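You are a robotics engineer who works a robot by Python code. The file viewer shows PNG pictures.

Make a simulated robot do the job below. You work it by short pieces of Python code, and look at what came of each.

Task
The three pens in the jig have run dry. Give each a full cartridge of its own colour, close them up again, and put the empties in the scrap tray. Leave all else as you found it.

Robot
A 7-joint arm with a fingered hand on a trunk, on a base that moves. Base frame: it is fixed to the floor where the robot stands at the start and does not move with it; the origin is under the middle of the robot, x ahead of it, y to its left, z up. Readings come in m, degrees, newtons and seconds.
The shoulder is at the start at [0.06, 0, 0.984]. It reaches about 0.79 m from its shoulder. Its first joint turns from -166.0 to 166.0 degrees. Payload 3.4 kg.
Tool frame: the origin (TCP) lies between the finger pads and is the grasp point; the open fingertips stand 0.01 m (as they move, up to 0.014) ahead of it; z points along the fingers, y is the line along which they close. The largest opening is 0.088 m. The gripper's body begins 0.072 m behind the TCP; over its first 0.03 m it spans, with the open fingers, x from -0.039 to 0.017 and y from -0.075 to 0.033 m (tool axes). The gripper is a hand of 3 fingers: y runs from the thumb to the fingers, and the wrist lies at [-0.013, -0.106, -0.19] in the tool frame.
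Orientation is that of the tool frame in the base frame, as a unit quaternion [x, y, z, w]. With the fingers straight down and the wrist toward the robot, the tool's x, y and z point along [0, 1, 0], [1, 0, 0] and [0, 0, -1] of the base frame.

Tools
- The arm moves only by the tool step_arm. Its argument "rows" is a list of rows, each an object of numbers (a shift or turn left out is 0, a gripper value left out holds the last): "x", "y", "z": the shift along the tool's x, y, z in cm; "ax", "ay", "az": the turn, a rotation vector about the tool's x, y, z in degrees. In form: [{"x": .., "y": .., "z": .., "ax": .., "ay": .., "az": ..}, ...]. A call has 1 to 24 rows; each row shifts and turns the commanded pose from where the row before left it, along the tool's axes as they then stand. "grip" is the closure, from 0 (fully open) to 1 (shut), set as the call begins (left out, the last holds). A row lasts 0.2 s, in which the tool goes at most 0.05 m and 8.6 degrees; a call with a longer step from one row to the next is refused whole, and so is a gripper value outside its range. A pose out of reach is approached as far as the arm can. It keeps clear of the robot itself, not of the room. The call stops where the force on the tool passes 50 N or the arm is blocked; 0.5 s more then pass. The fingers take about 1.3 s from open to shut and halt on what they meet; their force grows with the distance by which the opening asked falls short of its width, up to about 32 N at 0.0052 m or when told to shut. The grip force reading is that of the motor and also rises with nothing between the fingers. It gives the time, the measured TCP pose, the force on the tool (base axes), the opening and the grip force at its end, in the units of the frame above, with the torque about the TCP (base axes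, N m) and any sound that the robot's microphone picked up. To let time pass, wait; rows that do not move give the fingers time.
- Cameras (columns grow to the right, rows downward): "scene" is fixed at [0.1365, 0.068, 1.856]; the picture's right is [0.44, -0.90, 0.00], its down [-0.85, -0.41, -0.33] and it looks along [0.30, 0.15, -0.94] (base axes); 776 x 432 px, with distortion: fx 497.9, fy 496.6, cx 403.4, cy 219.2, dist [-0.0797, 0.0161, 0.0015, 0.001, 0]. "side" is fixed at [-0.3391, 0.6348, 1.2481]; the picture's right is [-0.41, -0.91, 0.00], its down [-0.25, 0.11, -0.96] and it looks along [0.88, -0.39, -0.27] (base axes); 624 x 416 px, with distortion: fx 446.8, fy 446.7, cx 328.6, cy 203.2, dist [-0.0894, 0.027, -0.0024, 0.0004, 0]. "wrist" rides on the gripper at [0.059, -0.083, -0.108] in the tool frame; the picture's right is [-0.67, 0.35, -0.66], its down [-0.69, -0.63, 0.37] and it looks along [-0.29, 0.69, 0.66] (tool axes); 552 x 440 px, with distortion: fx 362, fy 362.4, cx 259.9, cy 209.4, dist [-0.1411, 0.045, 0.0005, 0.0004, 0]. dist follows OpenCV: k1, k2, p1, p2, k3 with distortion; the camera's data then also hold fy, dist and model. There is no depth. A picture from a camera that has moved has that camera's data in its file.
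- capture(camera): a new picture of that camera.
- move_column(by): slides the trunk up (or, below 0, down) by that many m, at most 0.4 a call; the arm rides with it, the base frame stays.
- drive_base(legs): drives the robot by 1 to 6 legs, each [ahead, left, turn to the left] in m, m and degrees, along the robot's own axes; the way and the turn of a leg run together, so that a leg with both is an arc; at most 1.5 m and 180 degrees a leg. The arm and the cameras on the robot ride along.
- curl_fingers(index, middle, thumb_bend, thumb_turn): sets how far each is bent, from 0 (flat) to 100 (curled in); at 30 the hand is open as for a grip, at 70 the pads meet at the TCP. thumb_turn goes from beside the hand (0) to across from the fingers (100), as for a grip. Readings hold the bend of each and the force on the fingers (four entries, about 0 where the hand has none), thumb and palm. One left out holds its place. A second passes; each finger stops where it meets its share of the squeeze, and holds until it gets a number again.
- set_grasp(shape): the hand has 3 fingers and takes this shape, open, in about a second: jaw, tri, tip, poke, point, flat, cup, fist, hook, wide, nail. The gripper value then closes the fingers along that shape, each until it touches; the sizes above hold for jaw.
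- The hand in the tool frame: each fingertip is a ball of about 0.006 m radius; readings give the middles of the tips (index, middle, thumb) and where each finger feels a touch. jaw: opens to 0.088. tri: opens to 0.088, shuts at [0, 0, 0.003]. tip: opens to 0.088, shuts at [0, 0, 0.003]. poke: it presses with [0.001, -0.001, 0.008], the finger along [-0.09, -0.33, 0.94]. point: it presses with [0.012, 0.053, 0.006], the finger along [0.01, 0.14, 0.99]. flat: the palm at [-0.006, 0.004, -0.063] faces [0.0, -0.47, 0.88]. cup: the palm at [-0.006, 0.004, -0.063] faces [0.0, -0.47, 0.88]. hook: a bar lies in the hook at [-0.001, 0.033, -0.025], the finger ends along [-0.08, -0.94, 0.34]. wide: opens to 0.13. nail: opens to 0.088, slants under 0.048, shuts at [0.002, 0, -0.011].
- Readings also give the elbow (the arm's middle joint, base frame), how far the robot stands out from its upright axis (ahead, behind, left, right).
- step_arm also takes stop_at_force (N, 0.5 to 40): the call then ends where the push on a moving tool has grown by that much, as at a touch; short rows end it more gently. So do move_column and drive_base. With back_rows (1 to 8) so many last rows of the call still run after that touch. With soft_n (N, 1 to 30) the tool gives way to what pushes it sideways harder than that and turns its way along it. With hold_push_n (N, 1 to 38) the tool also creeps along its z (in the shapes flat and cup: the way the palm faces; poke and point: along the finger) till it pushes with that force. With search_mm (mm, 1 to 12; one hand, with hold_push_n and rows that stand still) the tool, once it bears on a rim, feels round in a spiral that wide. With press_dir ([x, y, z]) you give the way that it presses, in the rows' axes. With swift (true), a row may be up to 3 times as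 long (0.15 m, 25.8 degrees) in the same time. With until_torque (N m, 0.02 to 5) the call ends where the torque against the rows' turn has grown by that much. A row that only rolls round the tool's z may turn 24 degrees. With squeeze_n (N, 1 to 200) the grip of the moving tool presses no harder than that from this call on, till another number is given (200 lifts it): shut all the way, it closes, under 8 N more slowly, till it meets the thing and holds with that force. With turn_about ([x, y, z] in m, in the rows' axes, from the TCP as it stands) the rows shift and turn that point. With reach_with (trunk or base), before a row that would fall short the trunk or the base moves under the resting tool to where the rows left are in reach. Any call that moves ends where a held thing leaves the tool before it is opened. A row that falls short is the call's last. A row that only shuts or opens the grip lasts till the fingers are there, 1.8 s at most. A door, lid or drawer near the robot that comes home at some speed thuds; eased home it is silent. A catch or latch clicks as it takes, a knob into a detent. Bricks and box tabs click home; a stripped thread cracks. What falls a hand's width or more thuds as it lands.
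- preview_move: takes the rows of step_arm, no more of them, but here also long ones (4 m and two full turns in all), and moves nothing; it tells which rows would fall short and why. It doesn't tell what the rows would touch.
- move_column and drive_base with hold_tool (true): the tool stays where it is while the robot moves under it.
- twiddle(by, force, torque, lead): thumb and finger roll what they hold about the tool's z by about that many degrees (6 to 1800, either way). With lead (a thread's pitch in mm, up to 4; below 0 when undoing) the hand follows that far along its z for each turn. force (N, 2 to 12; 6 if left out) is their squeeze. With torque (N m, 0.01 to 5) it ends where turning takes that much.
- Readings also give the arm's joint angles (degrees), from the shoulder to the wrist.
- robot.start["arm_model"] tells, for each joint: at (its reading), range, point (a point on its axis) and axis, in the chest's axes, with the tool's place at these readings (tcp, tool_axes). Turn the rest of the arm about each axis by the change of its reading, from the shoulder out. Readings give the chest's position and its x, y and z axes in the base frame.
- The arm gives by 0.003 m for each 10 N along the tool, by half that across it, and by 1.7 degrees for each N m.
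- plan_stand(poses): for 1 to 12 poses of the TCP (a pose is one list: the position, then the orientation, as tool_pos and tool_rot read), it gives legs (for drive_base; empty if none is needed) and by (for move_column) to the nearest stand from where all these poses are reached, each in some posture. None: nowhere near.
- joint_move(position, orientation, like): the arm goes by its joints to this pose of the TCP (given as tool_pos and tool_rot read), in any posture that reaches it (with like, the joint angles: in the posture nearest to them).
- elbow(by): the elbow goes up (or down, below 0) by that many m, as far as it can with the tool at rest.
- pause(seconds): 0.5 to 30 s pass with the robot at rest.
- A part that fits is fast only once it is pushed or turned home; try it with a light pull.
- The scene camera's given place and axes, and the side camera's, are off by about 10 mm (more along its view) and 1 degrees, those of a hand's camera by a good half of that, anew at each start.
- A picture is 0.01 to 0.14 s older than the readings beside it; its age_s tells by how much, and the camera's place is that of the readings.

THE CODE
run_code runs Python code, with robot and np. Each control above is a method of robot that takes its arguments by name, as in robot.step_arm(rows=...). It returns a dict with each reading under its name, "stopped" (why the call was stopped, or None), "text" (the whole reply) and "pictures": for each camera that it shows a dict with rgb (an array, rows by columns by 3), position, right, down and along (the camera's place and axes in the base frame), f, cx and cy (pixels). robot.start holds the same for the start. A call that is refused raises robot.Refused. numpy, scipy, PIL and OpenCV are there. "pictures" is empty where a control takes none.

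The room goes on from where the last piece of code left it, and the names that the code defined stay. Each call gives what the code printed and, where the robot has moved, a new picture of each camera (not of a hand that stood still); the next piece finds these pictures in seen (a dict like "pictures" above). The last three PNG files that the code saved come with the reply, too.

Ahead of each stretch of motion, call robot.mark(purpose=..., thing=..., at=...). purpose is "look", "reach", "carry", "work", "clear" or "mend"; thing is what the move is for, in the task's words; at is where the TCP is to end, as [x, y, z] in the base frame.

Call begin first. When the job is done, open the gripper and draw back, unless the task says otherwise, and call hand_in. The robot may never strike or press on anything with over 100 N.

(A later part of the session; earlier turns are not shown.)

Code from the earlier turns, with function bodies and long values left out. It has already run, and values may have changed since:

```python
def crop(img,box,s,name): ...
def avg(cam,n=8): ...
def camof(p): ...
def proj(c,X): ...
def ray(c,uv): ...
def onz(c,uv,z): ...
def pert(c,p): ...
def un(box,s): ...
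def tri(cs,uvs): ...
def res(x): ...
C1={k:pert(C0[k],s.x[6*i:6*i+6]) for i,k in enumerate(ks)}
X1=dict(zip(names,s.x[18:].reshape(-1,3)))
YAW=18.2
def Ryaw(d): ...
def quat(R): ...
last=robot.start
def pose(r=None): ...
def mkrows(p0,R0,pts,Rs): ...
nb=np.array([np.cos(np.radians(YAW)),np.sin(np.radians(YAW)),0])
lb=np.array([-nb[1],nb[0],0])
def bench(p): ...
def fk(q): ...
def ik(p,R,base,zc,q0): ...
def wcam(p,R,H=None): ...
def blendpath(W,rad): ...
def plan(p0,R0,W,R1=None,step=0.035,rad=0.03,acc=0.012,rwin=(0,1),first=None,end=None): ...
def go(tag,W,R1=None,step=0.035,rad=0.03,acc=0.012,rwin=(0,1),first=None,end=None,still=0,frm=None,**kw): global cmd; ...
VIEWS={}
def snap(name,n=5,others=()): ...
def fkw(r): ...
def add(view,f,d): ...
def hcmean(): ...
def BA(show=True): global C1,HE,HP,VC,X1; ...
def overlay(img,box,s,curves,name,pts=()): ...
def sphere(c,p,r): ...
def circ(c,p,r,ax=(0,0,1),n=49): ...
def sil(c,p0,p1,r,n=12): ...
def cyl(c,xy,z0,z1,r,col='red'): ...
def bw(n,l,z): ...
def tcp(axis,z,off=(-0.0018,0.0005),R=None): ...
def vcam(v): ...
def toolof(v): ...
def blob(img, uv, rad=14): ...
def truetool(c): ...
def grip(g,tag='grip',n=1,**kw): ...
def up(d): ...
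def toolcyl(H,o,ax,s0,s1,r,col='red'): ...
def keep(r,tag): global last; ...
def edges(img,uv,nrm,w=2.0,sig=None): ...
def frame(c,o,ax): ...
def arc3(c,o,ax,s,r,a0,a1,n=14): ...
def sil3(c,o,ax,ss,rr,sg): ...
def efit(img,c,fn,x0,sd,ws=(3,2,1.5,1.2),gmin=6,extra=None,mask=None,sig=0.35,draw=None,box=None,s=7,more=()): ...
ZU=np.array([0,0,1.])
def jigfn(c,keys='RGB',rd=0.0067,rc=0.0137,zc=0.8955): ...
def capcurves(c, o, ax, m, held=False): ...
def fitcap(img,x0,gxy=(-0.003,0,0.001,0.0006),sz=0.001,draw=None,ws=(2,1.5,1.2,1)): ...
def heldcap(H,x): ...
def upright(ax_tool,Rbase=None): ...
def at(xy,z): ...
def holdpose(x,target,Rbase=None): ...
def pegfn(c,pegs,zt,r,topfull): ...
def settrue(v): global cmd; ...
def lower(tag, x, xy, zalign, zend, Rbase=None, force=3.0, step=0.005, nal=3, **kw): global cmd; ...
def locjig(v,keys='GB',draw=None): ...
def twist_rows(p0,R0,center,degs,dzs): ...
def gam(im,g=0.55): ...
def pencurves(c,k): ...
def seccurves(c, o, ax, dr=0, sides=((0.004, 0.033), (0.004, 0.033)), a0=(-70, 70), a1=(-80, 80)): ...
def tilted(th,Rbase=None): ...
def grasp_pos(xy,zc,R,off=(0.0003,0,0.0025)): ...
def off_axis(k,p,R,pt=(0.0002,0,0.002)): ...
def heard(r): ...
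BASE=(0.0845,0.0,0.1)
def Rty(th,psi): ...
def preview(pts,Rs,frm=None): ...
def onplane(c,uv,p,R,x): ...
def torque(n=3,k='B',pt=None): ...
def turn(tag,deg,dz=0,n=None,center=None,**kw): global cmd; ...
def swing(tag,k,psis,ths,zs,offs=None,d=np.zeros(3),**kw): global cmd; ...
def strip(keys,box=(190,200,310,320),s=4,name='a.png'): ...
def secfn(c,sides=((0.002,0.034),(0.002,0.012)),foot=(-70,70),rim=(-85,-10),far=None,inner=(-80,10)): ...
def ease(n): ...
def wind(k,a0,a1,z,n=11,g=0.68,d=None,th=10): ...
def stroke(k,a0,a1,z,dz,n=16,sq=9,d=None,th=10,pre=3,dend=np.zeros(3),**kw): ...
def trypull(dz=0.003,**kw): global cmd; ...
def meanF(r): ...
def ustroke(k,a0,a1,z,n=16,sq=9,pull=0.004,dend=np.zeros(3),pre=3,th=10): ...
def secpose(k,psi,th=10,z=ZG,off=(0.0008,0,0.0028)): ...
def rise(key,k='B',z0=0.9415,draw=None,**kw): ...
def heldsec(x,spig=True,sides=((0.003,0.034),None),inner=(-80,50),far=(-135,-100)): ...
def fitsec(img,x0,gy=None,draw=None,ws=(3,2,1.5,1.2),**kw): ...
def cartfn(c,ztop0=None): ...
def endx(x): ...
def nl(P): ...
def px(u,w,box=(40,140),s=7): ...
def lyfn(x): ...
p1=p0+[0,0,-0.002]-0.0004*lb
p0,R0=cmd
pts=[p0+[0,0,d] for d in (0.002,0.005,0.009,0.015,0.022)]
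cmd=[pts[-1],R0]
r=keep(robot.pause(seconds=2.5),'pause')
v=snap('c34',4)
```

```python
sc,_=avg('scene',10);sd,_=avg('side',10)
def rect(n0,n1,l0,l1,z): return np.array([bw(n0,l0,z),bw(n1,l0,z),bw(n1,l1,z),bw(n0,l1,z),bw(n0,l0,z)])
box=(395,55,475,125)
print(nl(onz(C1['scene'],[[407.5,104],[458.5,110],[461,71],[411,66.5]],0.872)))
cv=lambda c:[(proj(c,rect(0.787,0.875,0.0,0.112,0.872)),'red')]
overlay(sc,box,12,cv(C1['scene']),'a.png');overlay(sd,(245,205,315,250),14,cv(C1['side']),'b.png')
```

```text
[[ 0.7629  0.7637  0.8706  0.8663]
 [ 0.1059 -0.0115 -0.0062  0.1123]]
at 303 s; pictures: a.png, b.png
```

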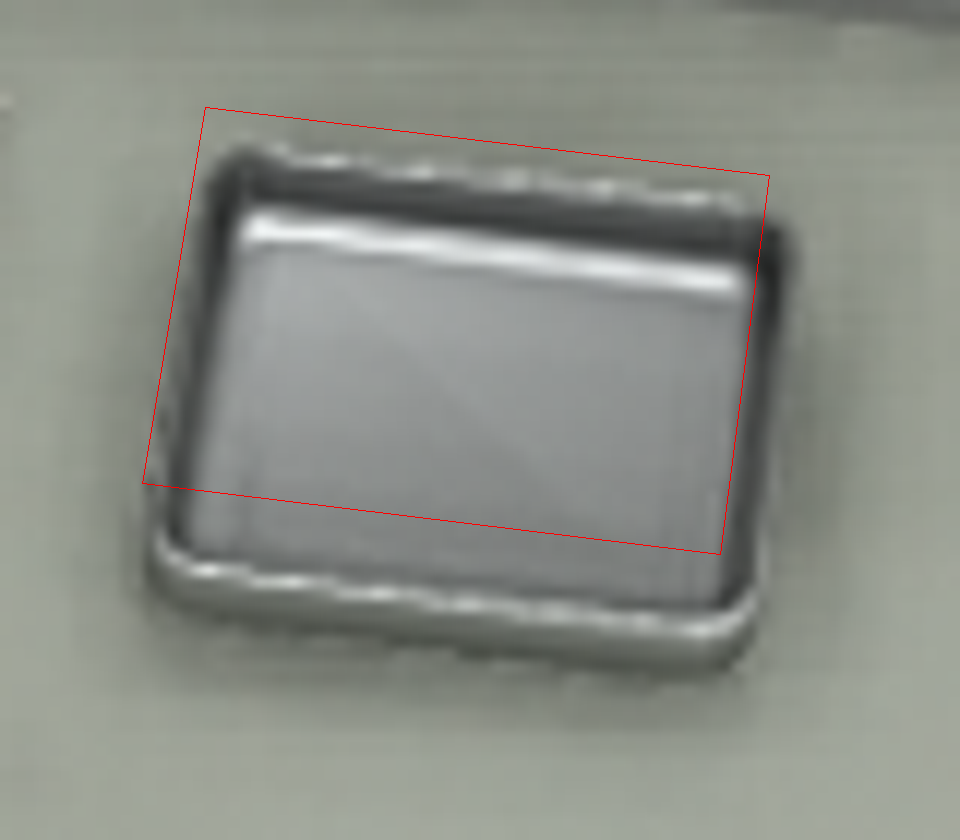

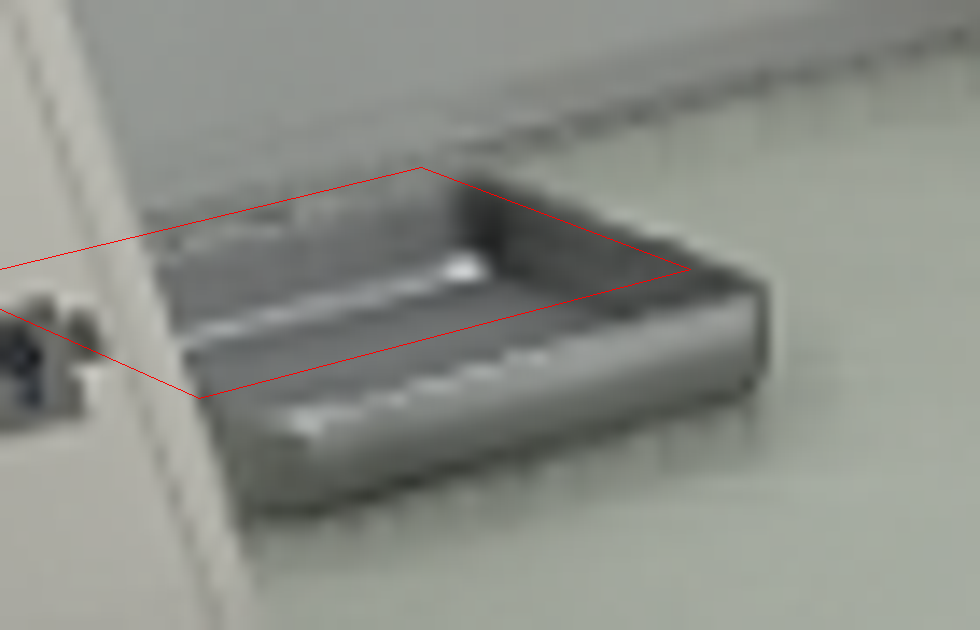

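```python
Rs_=Rty(58,-45)
CL=0.061
def scrap_pose(n,l,z,R): return bw(n,l,z)-R@np.array([-0.002,0.001,0.003+CL])
ph=scrap_pose(0.846,0.070,0.885,Rs_)
W_=[np.r_[cmd[0][:2],1.02],bw(0.58,-0.28,1.03),bw(0.58,-0.14,1.03),bw(0.72,-0.03,0.99),ph]
def path(W,R1,**kw):
    pts,Rs=plan(cmd[0],cmd[1],W,R1,**kw);return pts,Rs
# keep the first 45 mm straight up
pts0=[cmd[0]+[0,0,d] for d in (0.006,0.016,0.029,0.042)]
pts,Rs=plan(pts0[-1],cmd[1],[pts0[-1]+[0,0,0.014]]+W_[1:],Rs_,0.038,0.04,0.008,(0.42,1),0.014,0.006)
rows=mkrows(cmd[0],cmd[1],pts0+list(pts),[cmd[1]]*4+list(Rs));print(len(rows))
print(robot.preview_move(rows=rows)['text'])
print(np.c_[nl(pts).T,pts[:,2]].round(3))
```

```text
23
every row is in reach
fingertips at the last pose, as now bent (base frame): [[0.761, 0.29, 0.922], [0.763, 0.28, 0.91], [0.755, 0.29, 0.918]]
[[ 0.623 -0.305  1.026]
 [ 0.608 -0.296  1.03 ]
 [ 0.589 -0.279  1.03 ]
 [ 0.58  -0.249  1.03 ]
 [ 0.58  -0.217  1.03 ]
 [ 0.58  -0.185  1.03 ]
 [ 0.584 -0.153  1.029]
 [ 0.6   -0.126  1.024]
 [ 0.624 -0.106  1.018]
 [ 0.648 -0.086  1.01 ]
 [ 0.673 -0.067  1.003]
 [ 0.698 -0.048  0.996]
 [ 0.722 -0.029  0.986]
 [ 0.744 -0.012  0.971]
 [ 0.766  0.003  0.953]
 [ 0.784  0.016  0.94 ]
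 [ 0.796  0.025  0.93 ]
 [ 0.804  0.031  0.923]
 [ 0.808  0.033  0.921]]
at 303 s; pictures: scene, wrist, side
```

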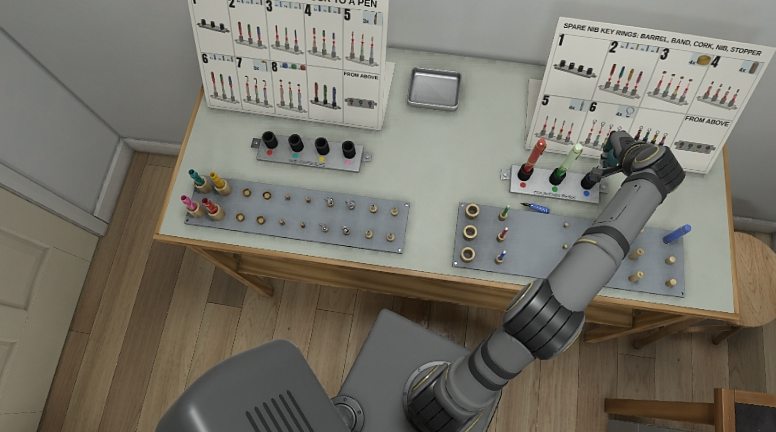

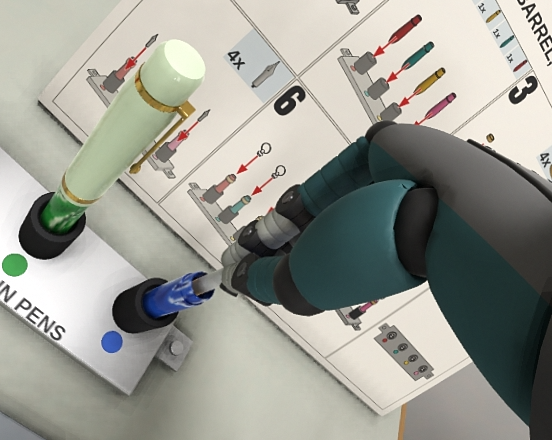

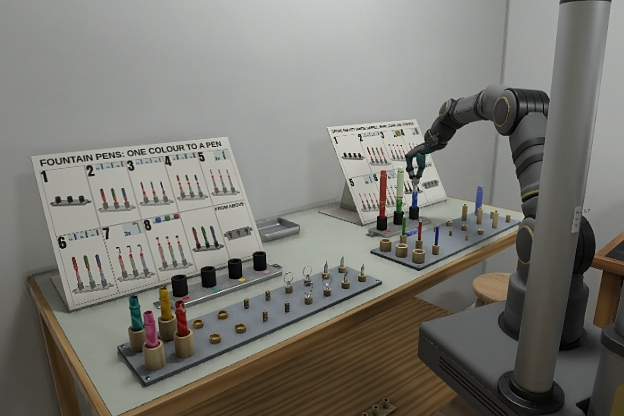

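```python
e=nl(onz(C1['scene'],[[526,147]],0.856));print('card corner',e.ravel())
assert e[1][0]<-0.105
robot.mark(purpose='carry',thing='empty blue cartridge',at=(ph-[0,0,0.027]).round(4).tolist())
r=keep(robot.step_arm(rows=rows),'toScrap');cmd=[pts[-1],Rs[-1]]
if r['stopped']: cmd=list(pose(r))
print(r['fingertips'],r['finger forces'],r['joint angles'])
v=snap('c35',4,others=('side',));c=vcam(v)
P_,R_=pose(r)
cv=[(proj(c,rect(0.767,0.866,-0.008,0.110,0.873)),'red'),(proj(HE,np.array([[-0.002,0.001,0.003],[-0.002,0.001,0.064]])),'lime')]
overlay(v['img'],(0,100,400,440),3,cv,'a.png');crop(v['side'],(240,160,360,250),9,'s.png')
```

```text
card corner [ 0.7004 -0.1732]
toScrap | t 308.2 pos [0.7591, 0.2848, 0.9186] F [-0.5, 0.2, 1.0] M [-0.02, -0.02, -0.02] gap 0.0 gf 3.4 stop None []
[[0.0046, -0.0008, 0.0023], [-0.009, 0.0067, 0.0024], [0.0001, -0.0046, 0.0022]] [0.0, 1.3, 0.1, 0.0, 0.0, 0.1] [-12.2, 43.3, 14.4, 80.8, 32.6, -9.9, 29.0]
at 308 s; pictures: scene, wrist, side, a.png, s.png
```

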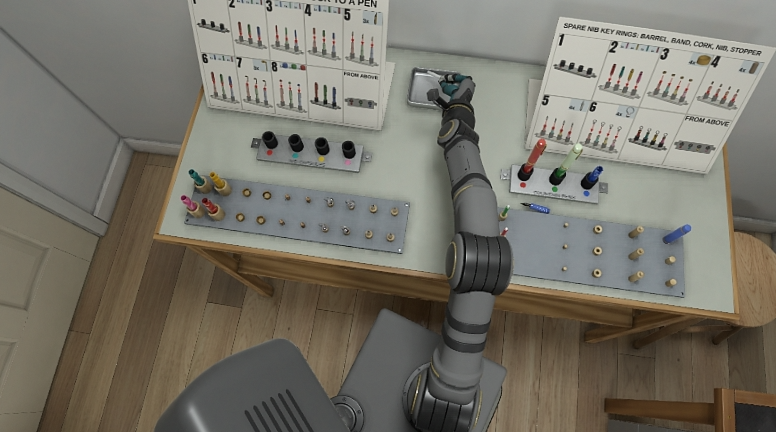

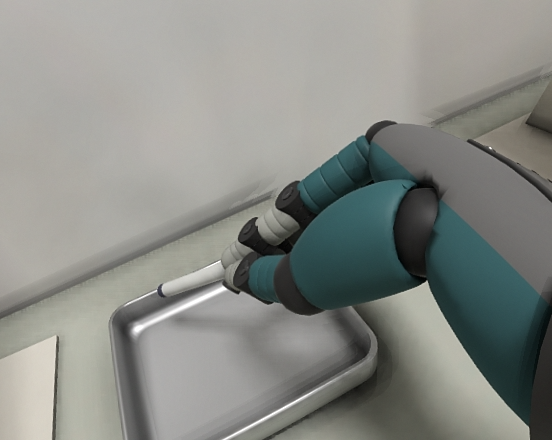

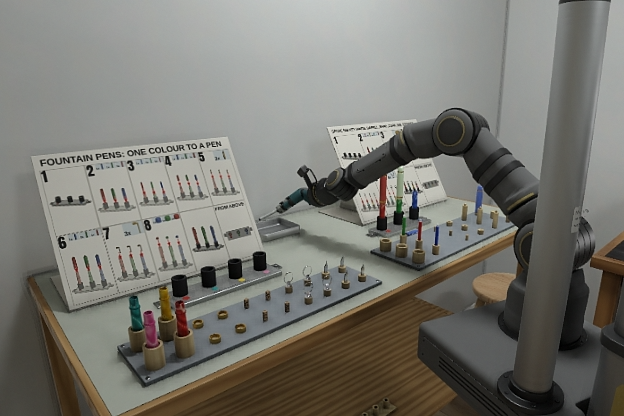

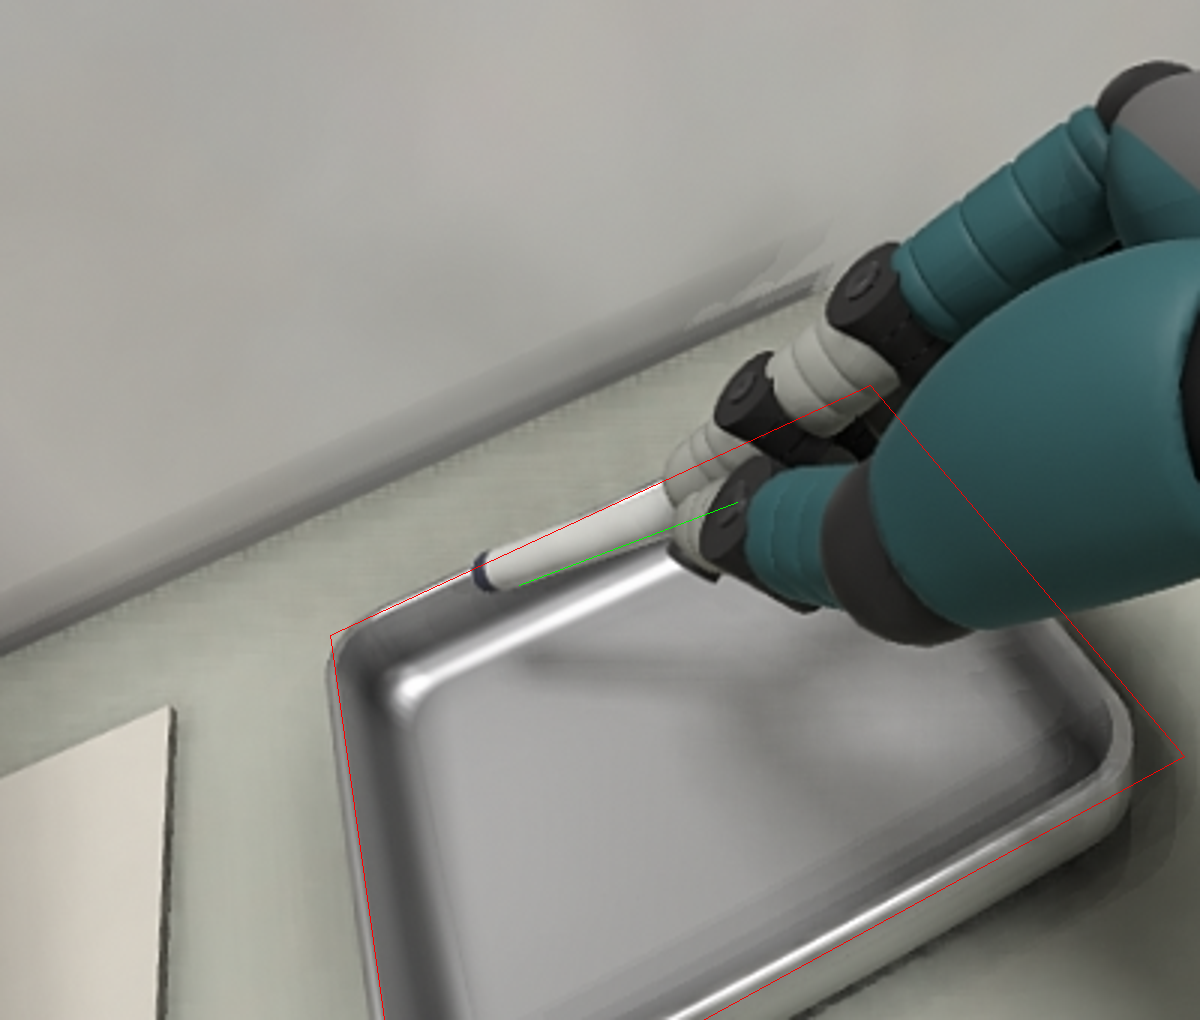

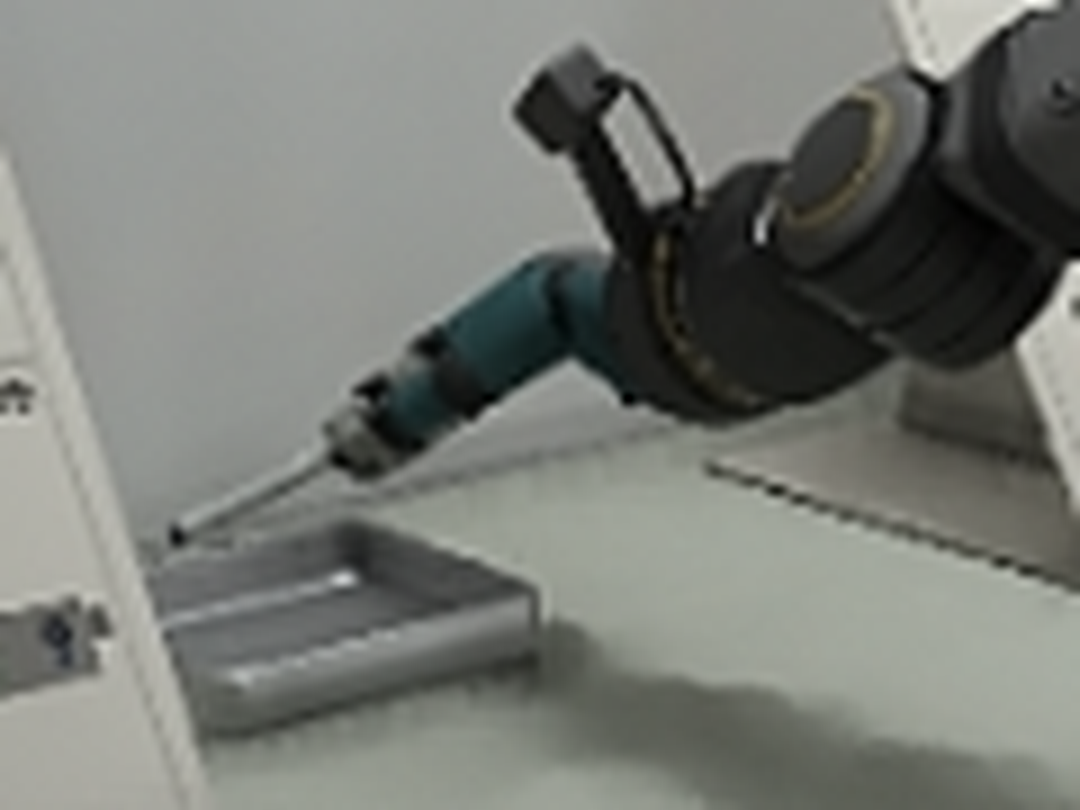

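```python
def tri(cs,uvs):
    A=np.zeros((3,3));b=np.zeros(3)
    for c_,uv in zip(cs,uvs):
        d=ray(c_,uv)[0];M=np.eye(3)-np.outer(d,d);w=1/np.linalg.norm(c_['t']-cmd[0])**2;A+=w*M;b+=w*M@c_['t']
    return np.linalg.solve(A,b)
E=tri([c,C1['side']],[(160.8,290.0),(259.3,219.2)])
pt,Rt=truetool(c);print(nl(E),E[2],'in tool',(Rt.T@(E-pt)*1000).round(1))
```

```text
[0.8459 0.0747] 0.890431251992641 in tool [ 5.3 -2.4 62. ]
at 308 s; pictures: none, as the robot has not moved
```

```python
p1=cmd[0]+[0,0,-0.031]-0.005*nb
r=go('lay',[p1],None,step=0.012,acc=0.006,end=0.003)
robot.mark(purpose='clear',thing='empty blue cartridge',at=(p1+[0,0,0.03]).round(4).tolist())
r=keep(robot.step_arm(rows=[dict(x=0)]*3,grip=0.64),'open')
v=snap('c36',2)
crop(v['img'],(0,100,400,440),3,'a.png')
```

```text
lay | t 309.5 pos [0.754, 0.2826, 0.8861] F [0.3, -0.6, 1.0] M [-0.02, -0.02, 0.0] gap 0.0 gf 3.7 stop None []
   rows 5 err mm [ 1.8  0.5 -3.5] rot err [ 0.06  0.22 -0.09] q [-8.3, 46.9, 19.8, 82.5, 26.9, -14.7, 30.6]
open | t 311.3 pos [0.754, 0.2825, 0.8862] F [-0.5, 0.1, 0.6] M [-0.02, 0.0, -0.02] gap 0.0341 gf 0.1 stop None ['mean force: [0.13, -0.21, 0.0]']
at 312 s; pictures: scene, wrist, side, a.png
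```

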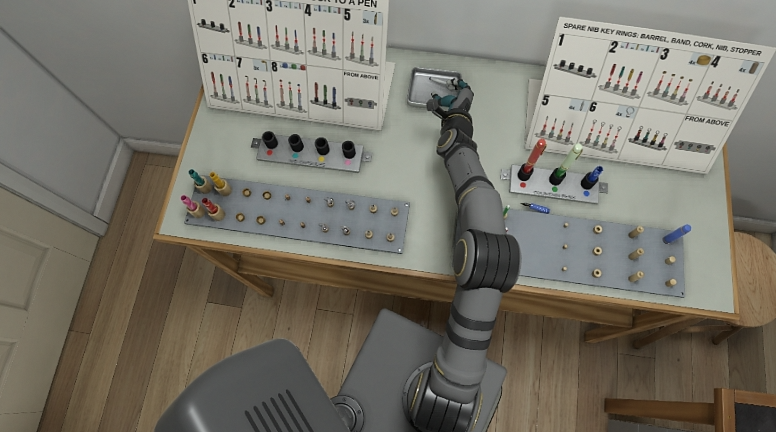

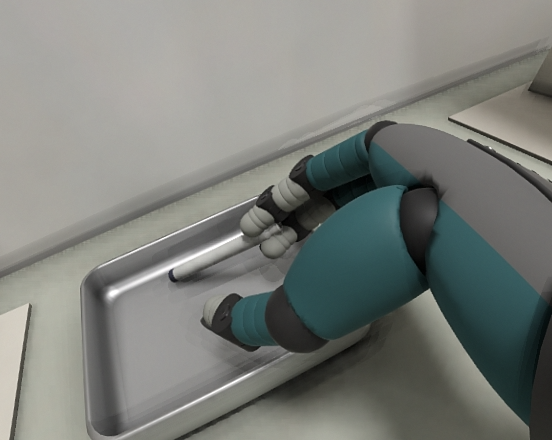

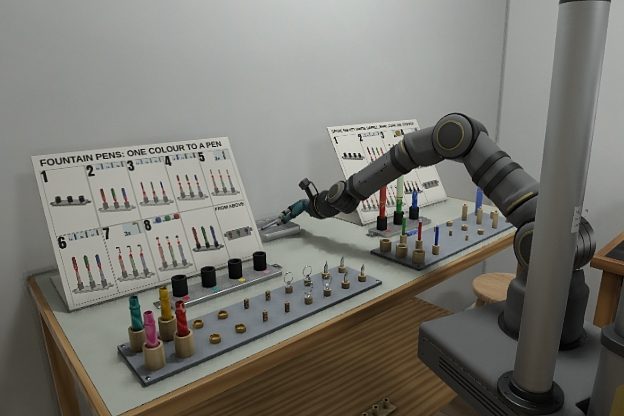

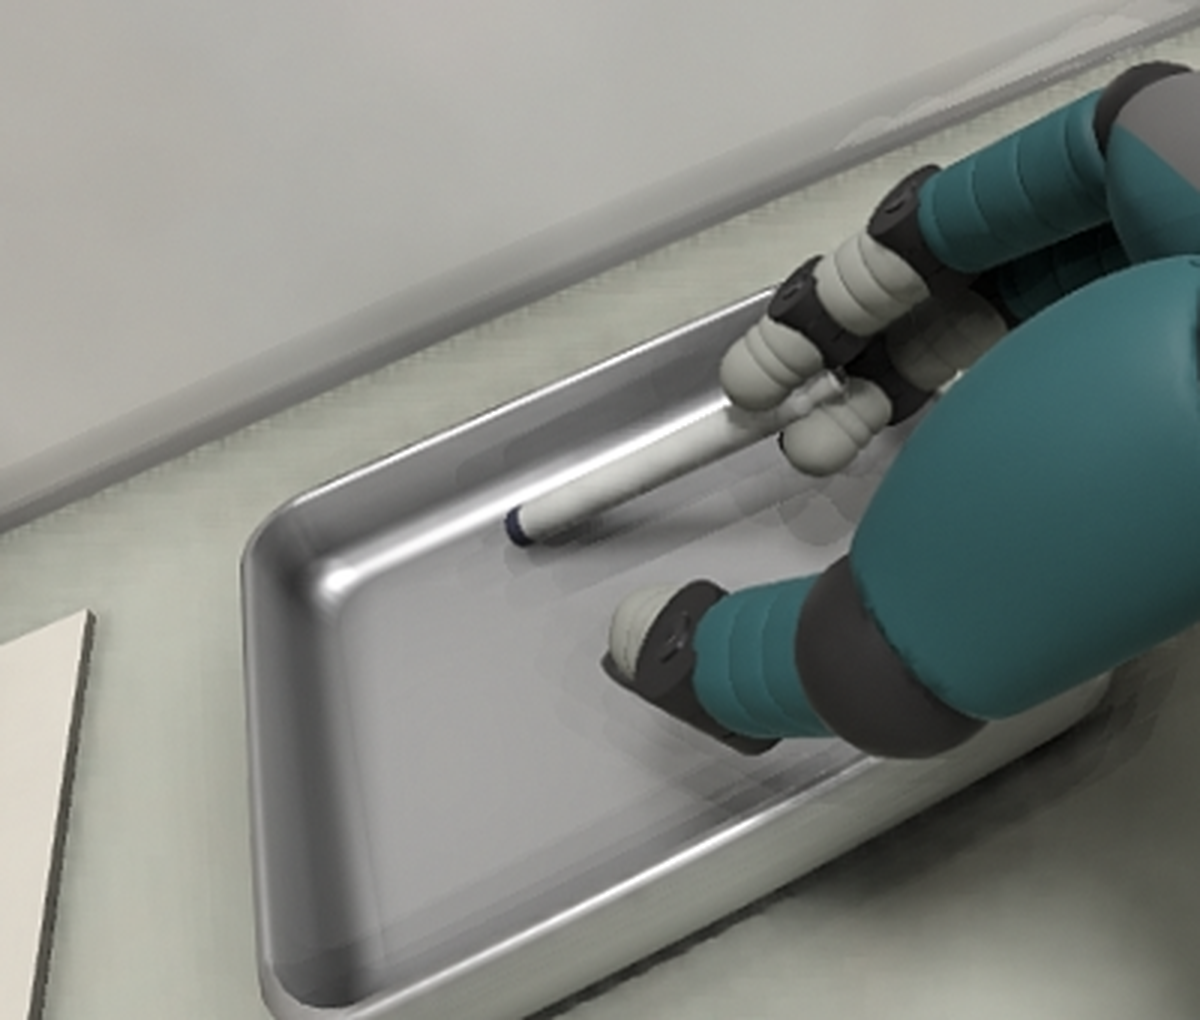

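```python
R0=cmd[1];hz=np.r_[R0[:2,2],0];hz/=np.linalg.norm(hz)
p1=cmd[0]-0.018*hz+0.008*R0[:,1]+[0,0,0.004]
r=go('back',[p1,p1-0.012*hz+[0,0,0.025]],None,step=0.014,acc=0.005,rad=0.01,end=0.012)
v=snap('c37',2)
crop(v['img'],(0,100,400,440),3,'a.png')
q0=np.array(r['joint angles'])
for k in ('cartB','cartR','cartG'):
    print(k,X1[k],[(a,round(ik(at(X1[k],0.923),Ryaw(YAW+a),BASE,0.982,np.array([14.2,33.7,-7.4,65.7,34.6,56.1,-49.3]))[0][3])) for a in (0,-20,-40,-60,-80)])
```

```text
back | t 313.0 pos [0.7475, 0.2525, 0.9173] F [0.8, 0.0, 0.5] M [0.03, -0.01, 0.0] gap 0.0332 gf 0.0 stop None []
   rows 5 err mm [ 1.7  0.8 -1.3] rot err [ 0.06  0.22 -0.09] q [-1.7, 40.6, 23.4, 88.2, 23.4, -12.5, 32.4]
cartB [0.4466 0.0098 0.9306] [(0, 144), (-20, 147), (-40, 145), (-60, 141), (-80, 134)]
cartR [0.492  0.0243 0.9306] [(0, 136), (-20, 138), (-40, 136), (-60, 131), (-80, 124)]
cartG [0.5369 0.0393 0.9306] [(0, 126), (-20, 128), (-40, 126), (-60, 120), (-80, 112)]
at 313 s; pictures: scene, wrist, side, a.png
```

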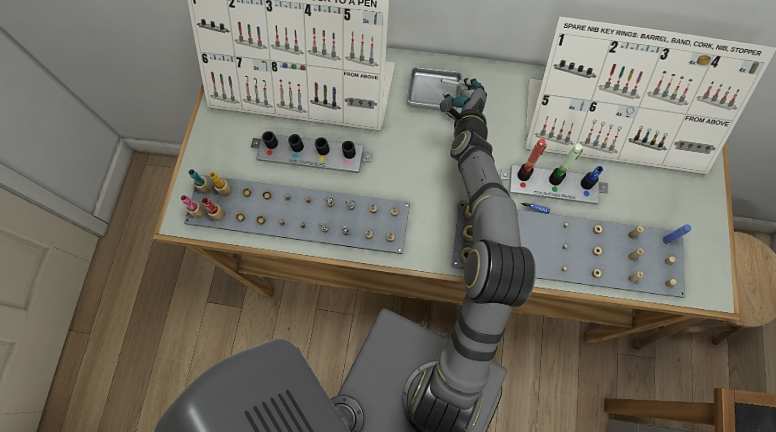

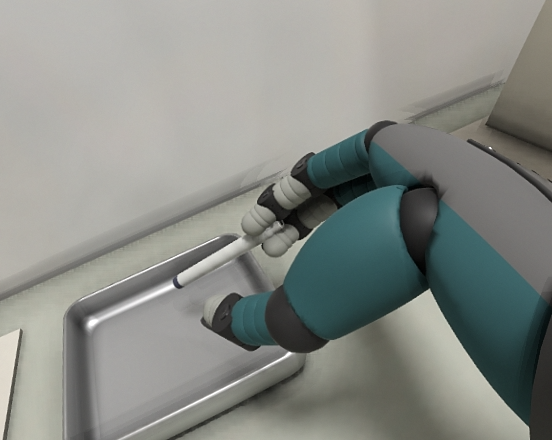

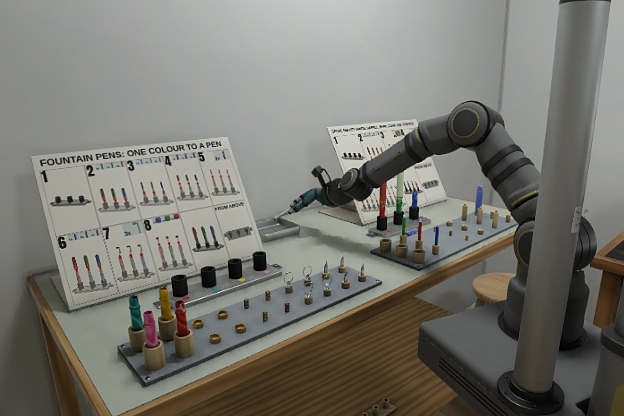

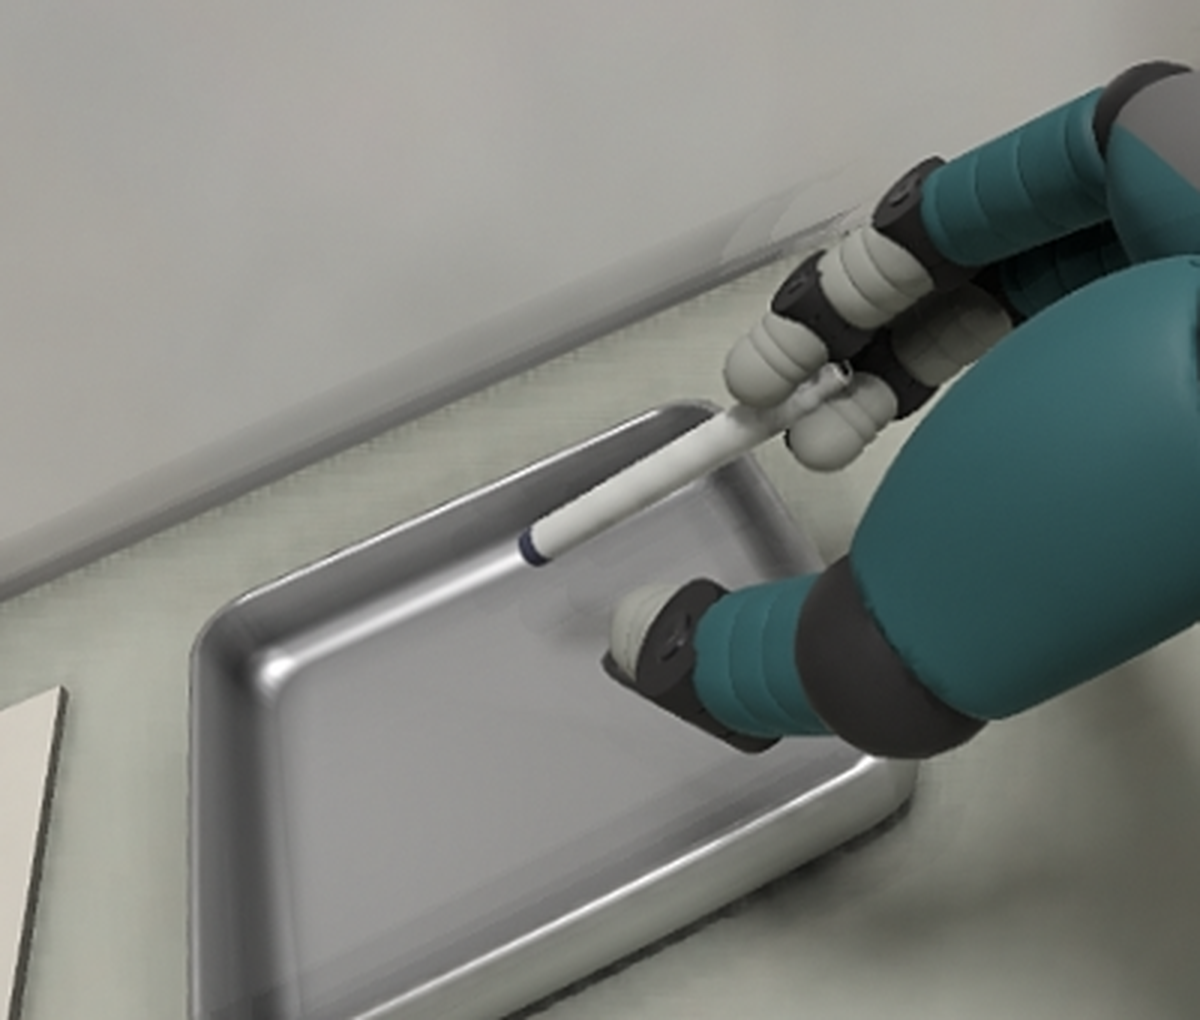

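```python
p1=bw(0.797,0.053,0.8945)
robot.mark(purpose='mend',thing='empty blue cartridge',at=p1.round(4).tolist())
r=go('lay2',[p1+[0,0,0.014]-0.006*hz,p1],None,step=0.02,acc=0.007,rad=0.015,end=0.004)
r=keep(robot.curl_fingers(middle=34),'curl');print(r['fingertips'],r['bend'])
v=snap('c38',2)
crop(v['img'],(0,100,400,440),3,'a.png')
```

```text
lay2 | t 314.6 pos [0.7434, 0.3001, 0.8942] F [-0.2, -0.3, -0.1] M [0.02, -0.05, 0.03] gap 0.0326 gf 0.1 stop None []
   rows 6 err mm [ 2.8  0.8 -0.3] rot err [ 0.06  0.22 -0.09] q [-12.8, 44.9, 16.7, 83.8, 31.4, -15.2, 29.8]
curl | t 315.8 pos [0.7434, 0.3, 0.8944] F [-0.4, 0.1, -1.2] M [0.02, 0.02, 0.0] gap 0.0301 gf 1.5 stop None ['mean force: [-0.07, 0.03, -0.17]']
[[0.0051, 0.0228, 0.003], [-0.0096, 0.0297, 0.0045], [0.0004, -0.0235, 0.0017]] [56.0, 47.0, 55.0, 100.0]
at 317 s; pictures: scene, wrist, side, a.png
```

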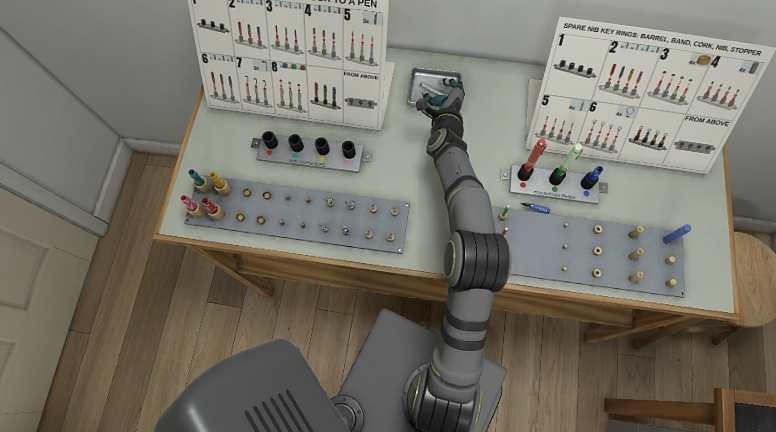

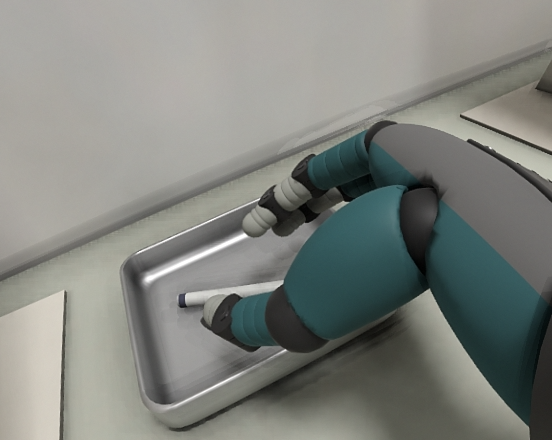

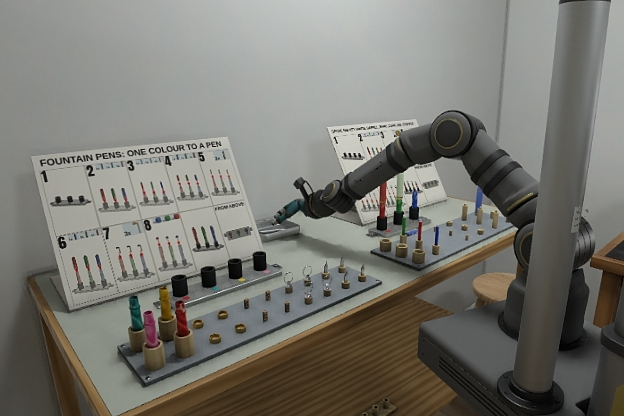

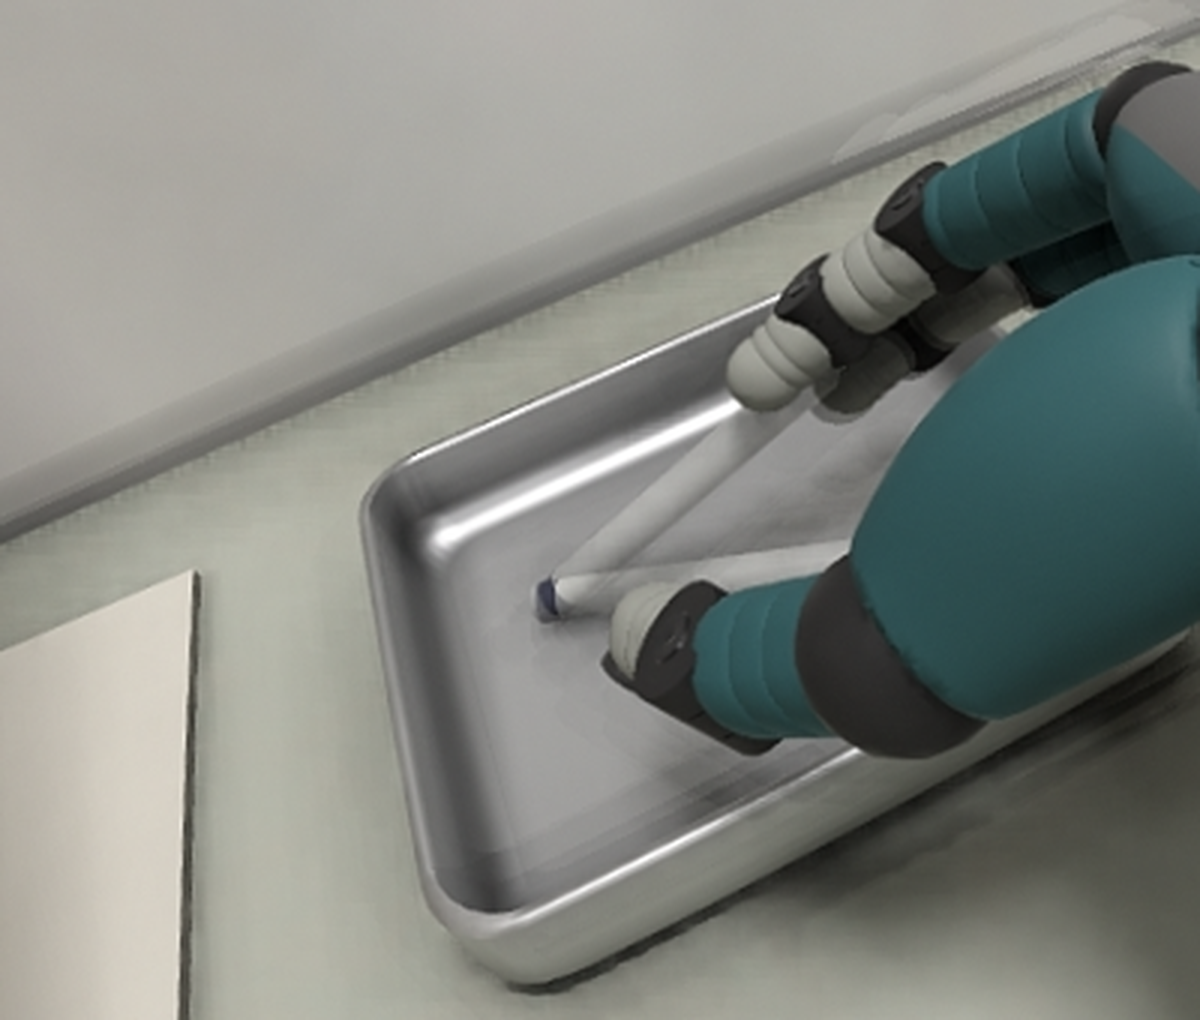

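```python
TOFF=np.array([0.0003,-0.001,0.003])
Rc=Ryaw(YAW-65)
pc=grasp_pos(X1['cartB'],0.9195,Rc,TOFF)
robot.mark(purpose='reach',thing='full blue cartridge',at=pc.round(4).tolist())
r=keep(robot.set_grasp(shape='tip'),'tip')
cmd=list(truetool(vcam(VIEWS['c38'])))
r=go('toFull',[bw(0.77,0.04,0.94),bw(0.50,-0.07,0.985),pc+[0,0,0.04],pc+[0,0,0.012]],Rc,step=0.048,rad=0.05,acc=0.012,rwin=(0.03,0.85),end=0.006,grip=0.66,squeeze_n=3)
v=snap('c39',4);c=vcam(v);p,R=truetool(c);print('off tool',(R.T@(at(X1['cartB'],0.9195)-p)*1000).round(1))
cv=[(circ(c,at(X1['cartB'],0.9246),.0036),'lime'),(circ(c,at(X1['cartB'],0.9306),.0022),'cyan'),(circ(c,at(X1['cartB'],0.859),.0075),'red')]
overlay(v['img'],(120,220,300,360),6,cv,'a.png')
```

```text
tip | t 317.4 pos [0.7434, 0.3, 0.8944] F [0.3, 0.9, 0.4] M [0.0, -0.01, 0.01] gap 0.079 gf 0.0 stop None []
toFull | t 322.4 pos [0.4462, 0.0086, 0.9314] F [0.1, 0.5, 0.0] M [-0.01, -0.02, 0.02] gap 0.0289 gf 0.1 stop None []
   rows 14 err mm [-0.8 -0.2 -3.1] rot err [ 0.08 -0.21 -0.13] q [-43.8, -21.5, -21.5, 138.3, -51.3, 59.1, 96.5]
off tool [ 0.5  0.1 11.9]
at 322 s; pictures: scene, wrist, side, a.png
```

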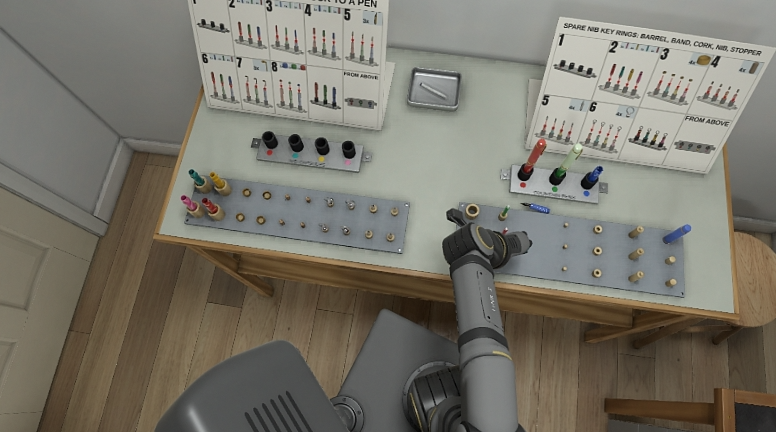

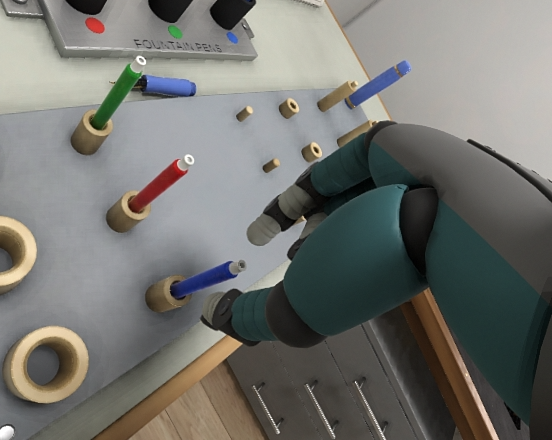

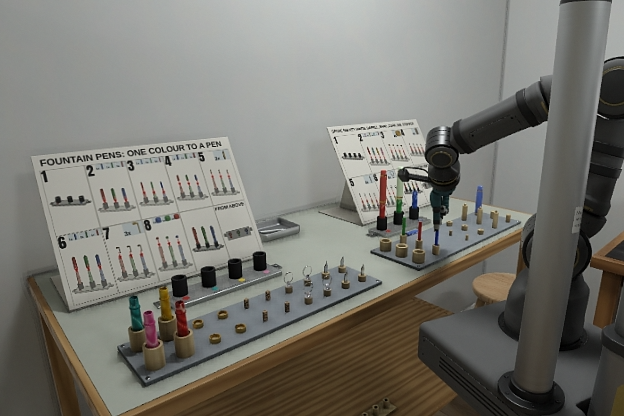

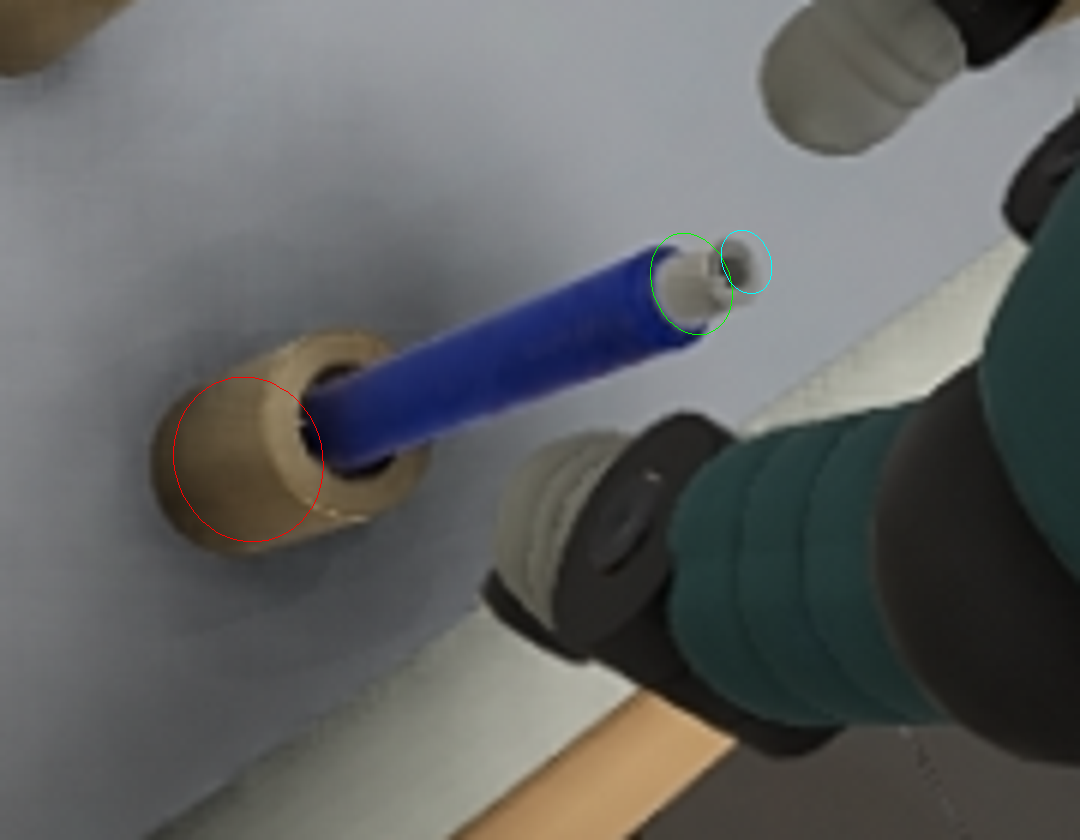

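```python
def sockfit(v,k,draw=None,ztop=0.9306):
    c=vcam(v);o0=X1[k]
    def fn(x):
        o=np.r_[x[:2],x[2]];oc=np.r_[x[:2]+x[5:7],x[2]]
        out=[arc3(c,o,ZU,0.859,x[3],-75,75,14),arc3(c,o,ZU,x[4],x[3]-0.0003,-150,-100,6),arc3(c,o,ZU,x[4],x[3]-0.0003,100,150,6)]
        for sg in(1,-1):
            out.append(sil3(c,o,ZU,np.linspace(0.861,x[4]-0.003,5),x[3],sg))
            out.append(sil3(c,oc,ZU,np.linspace(0.892,0.921,12),x[8],sg))
        out.append(arc3(c,oc,ZU,x[7],x[8]-0.0003,-60,60,8))
        return out
    x,err,q=efit(v['img'],c,fn,[o0[0],o0[1],0,0.0088,0.879,0,0,0.9235,0.0035],[.002,.002,.0008,.0006,.002,.0003,.0003,.0015,.0002],ws=(4,3,2,1.5,1.2),draw=draw)
    p,R=truetool(c);P=np.r_[x[:2]+x[5:7],0.9195+x[2]]
    print((x*1000).round(2),(err*1000).round(2),q,'in tool',(R.T@(P-p)*1000).round(2));return x,R.T@(P-p)
x,ot=sockfit(v,'cartB',draw='a.png')
print(last['fingertips'])
```

```text
[445.95  11.62   0.04   7.98 880.74   0.01  -0.13 926.15   3.34] [0.09 0.42 0.76 0.07 0.35 0.08 0.29 0.46 0.04] (68, 68, 0.18) in tool [ 1.27 -1.53 11.82]
[[-0.0001, 0.0196, 0.0031], [-0.007, -0.0022, -0.0404], [-0.0003, -0.0227, 0.0033]]
at 322 s; pictures: a.png
```

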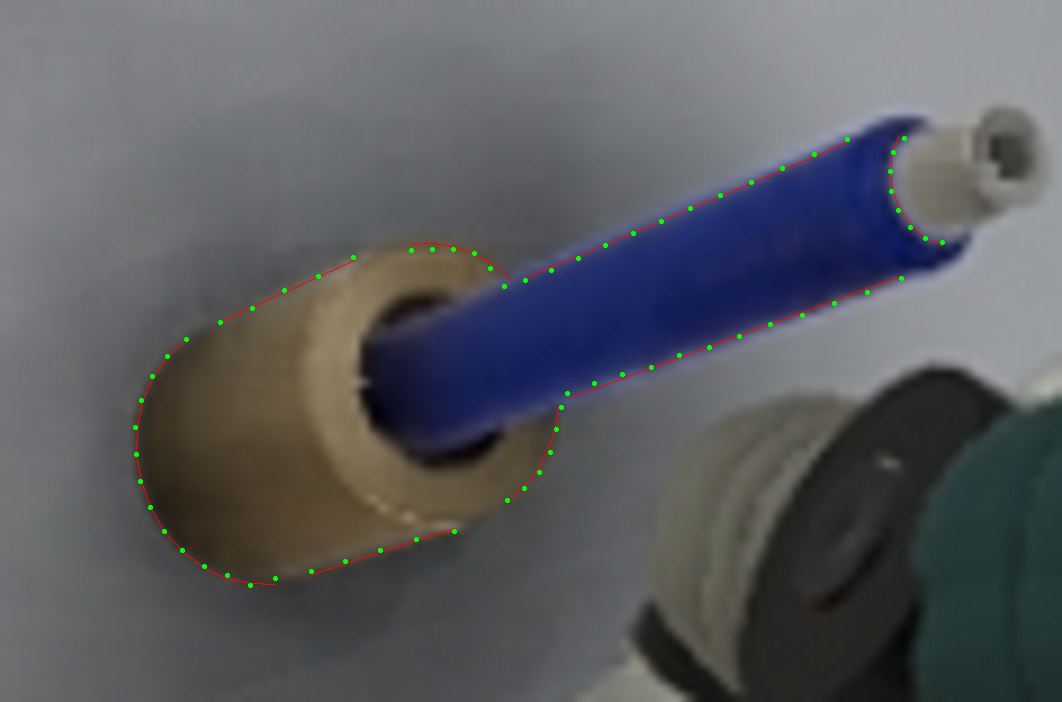

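```python
p0,R0=cmd;d=R0@(ot-np.array([0.0003,-0.001,0.003]));p1=p0+d
r=go('down',[p1],None,step=0.005,acc=0.004)
v=snap('c40',3);x,ot=sockfit(v,'cartB',draw='a.png')
```

```text
down | t 323.4 pos [0.4479, 0.0105, 0.9229] F [0.8, -0.6, -1.1] M [0.01, -0.01, -0.03] gap 0.0289 gf 0.2 stop None []
   rows 3 err mm [ 0.5  0.6 -2.8] rot err [ 0.04 -0.11 -0.02] q [-43.6, -20.0, -21.6, 139.0, -51.9, 57.3, 97.9]
[445.84  10.15   0.18   8.04 880.61   0.02  -0.11 926.08   3.39] [0.09 0.45 0.76 0.07 0.32 0.07 0.29 0.44 0.04] (68, 68, 0.18) in tool [-0.78 -1.71  3.1 ]
at 323 s; pictures: scene, wrist, side, a.png
```

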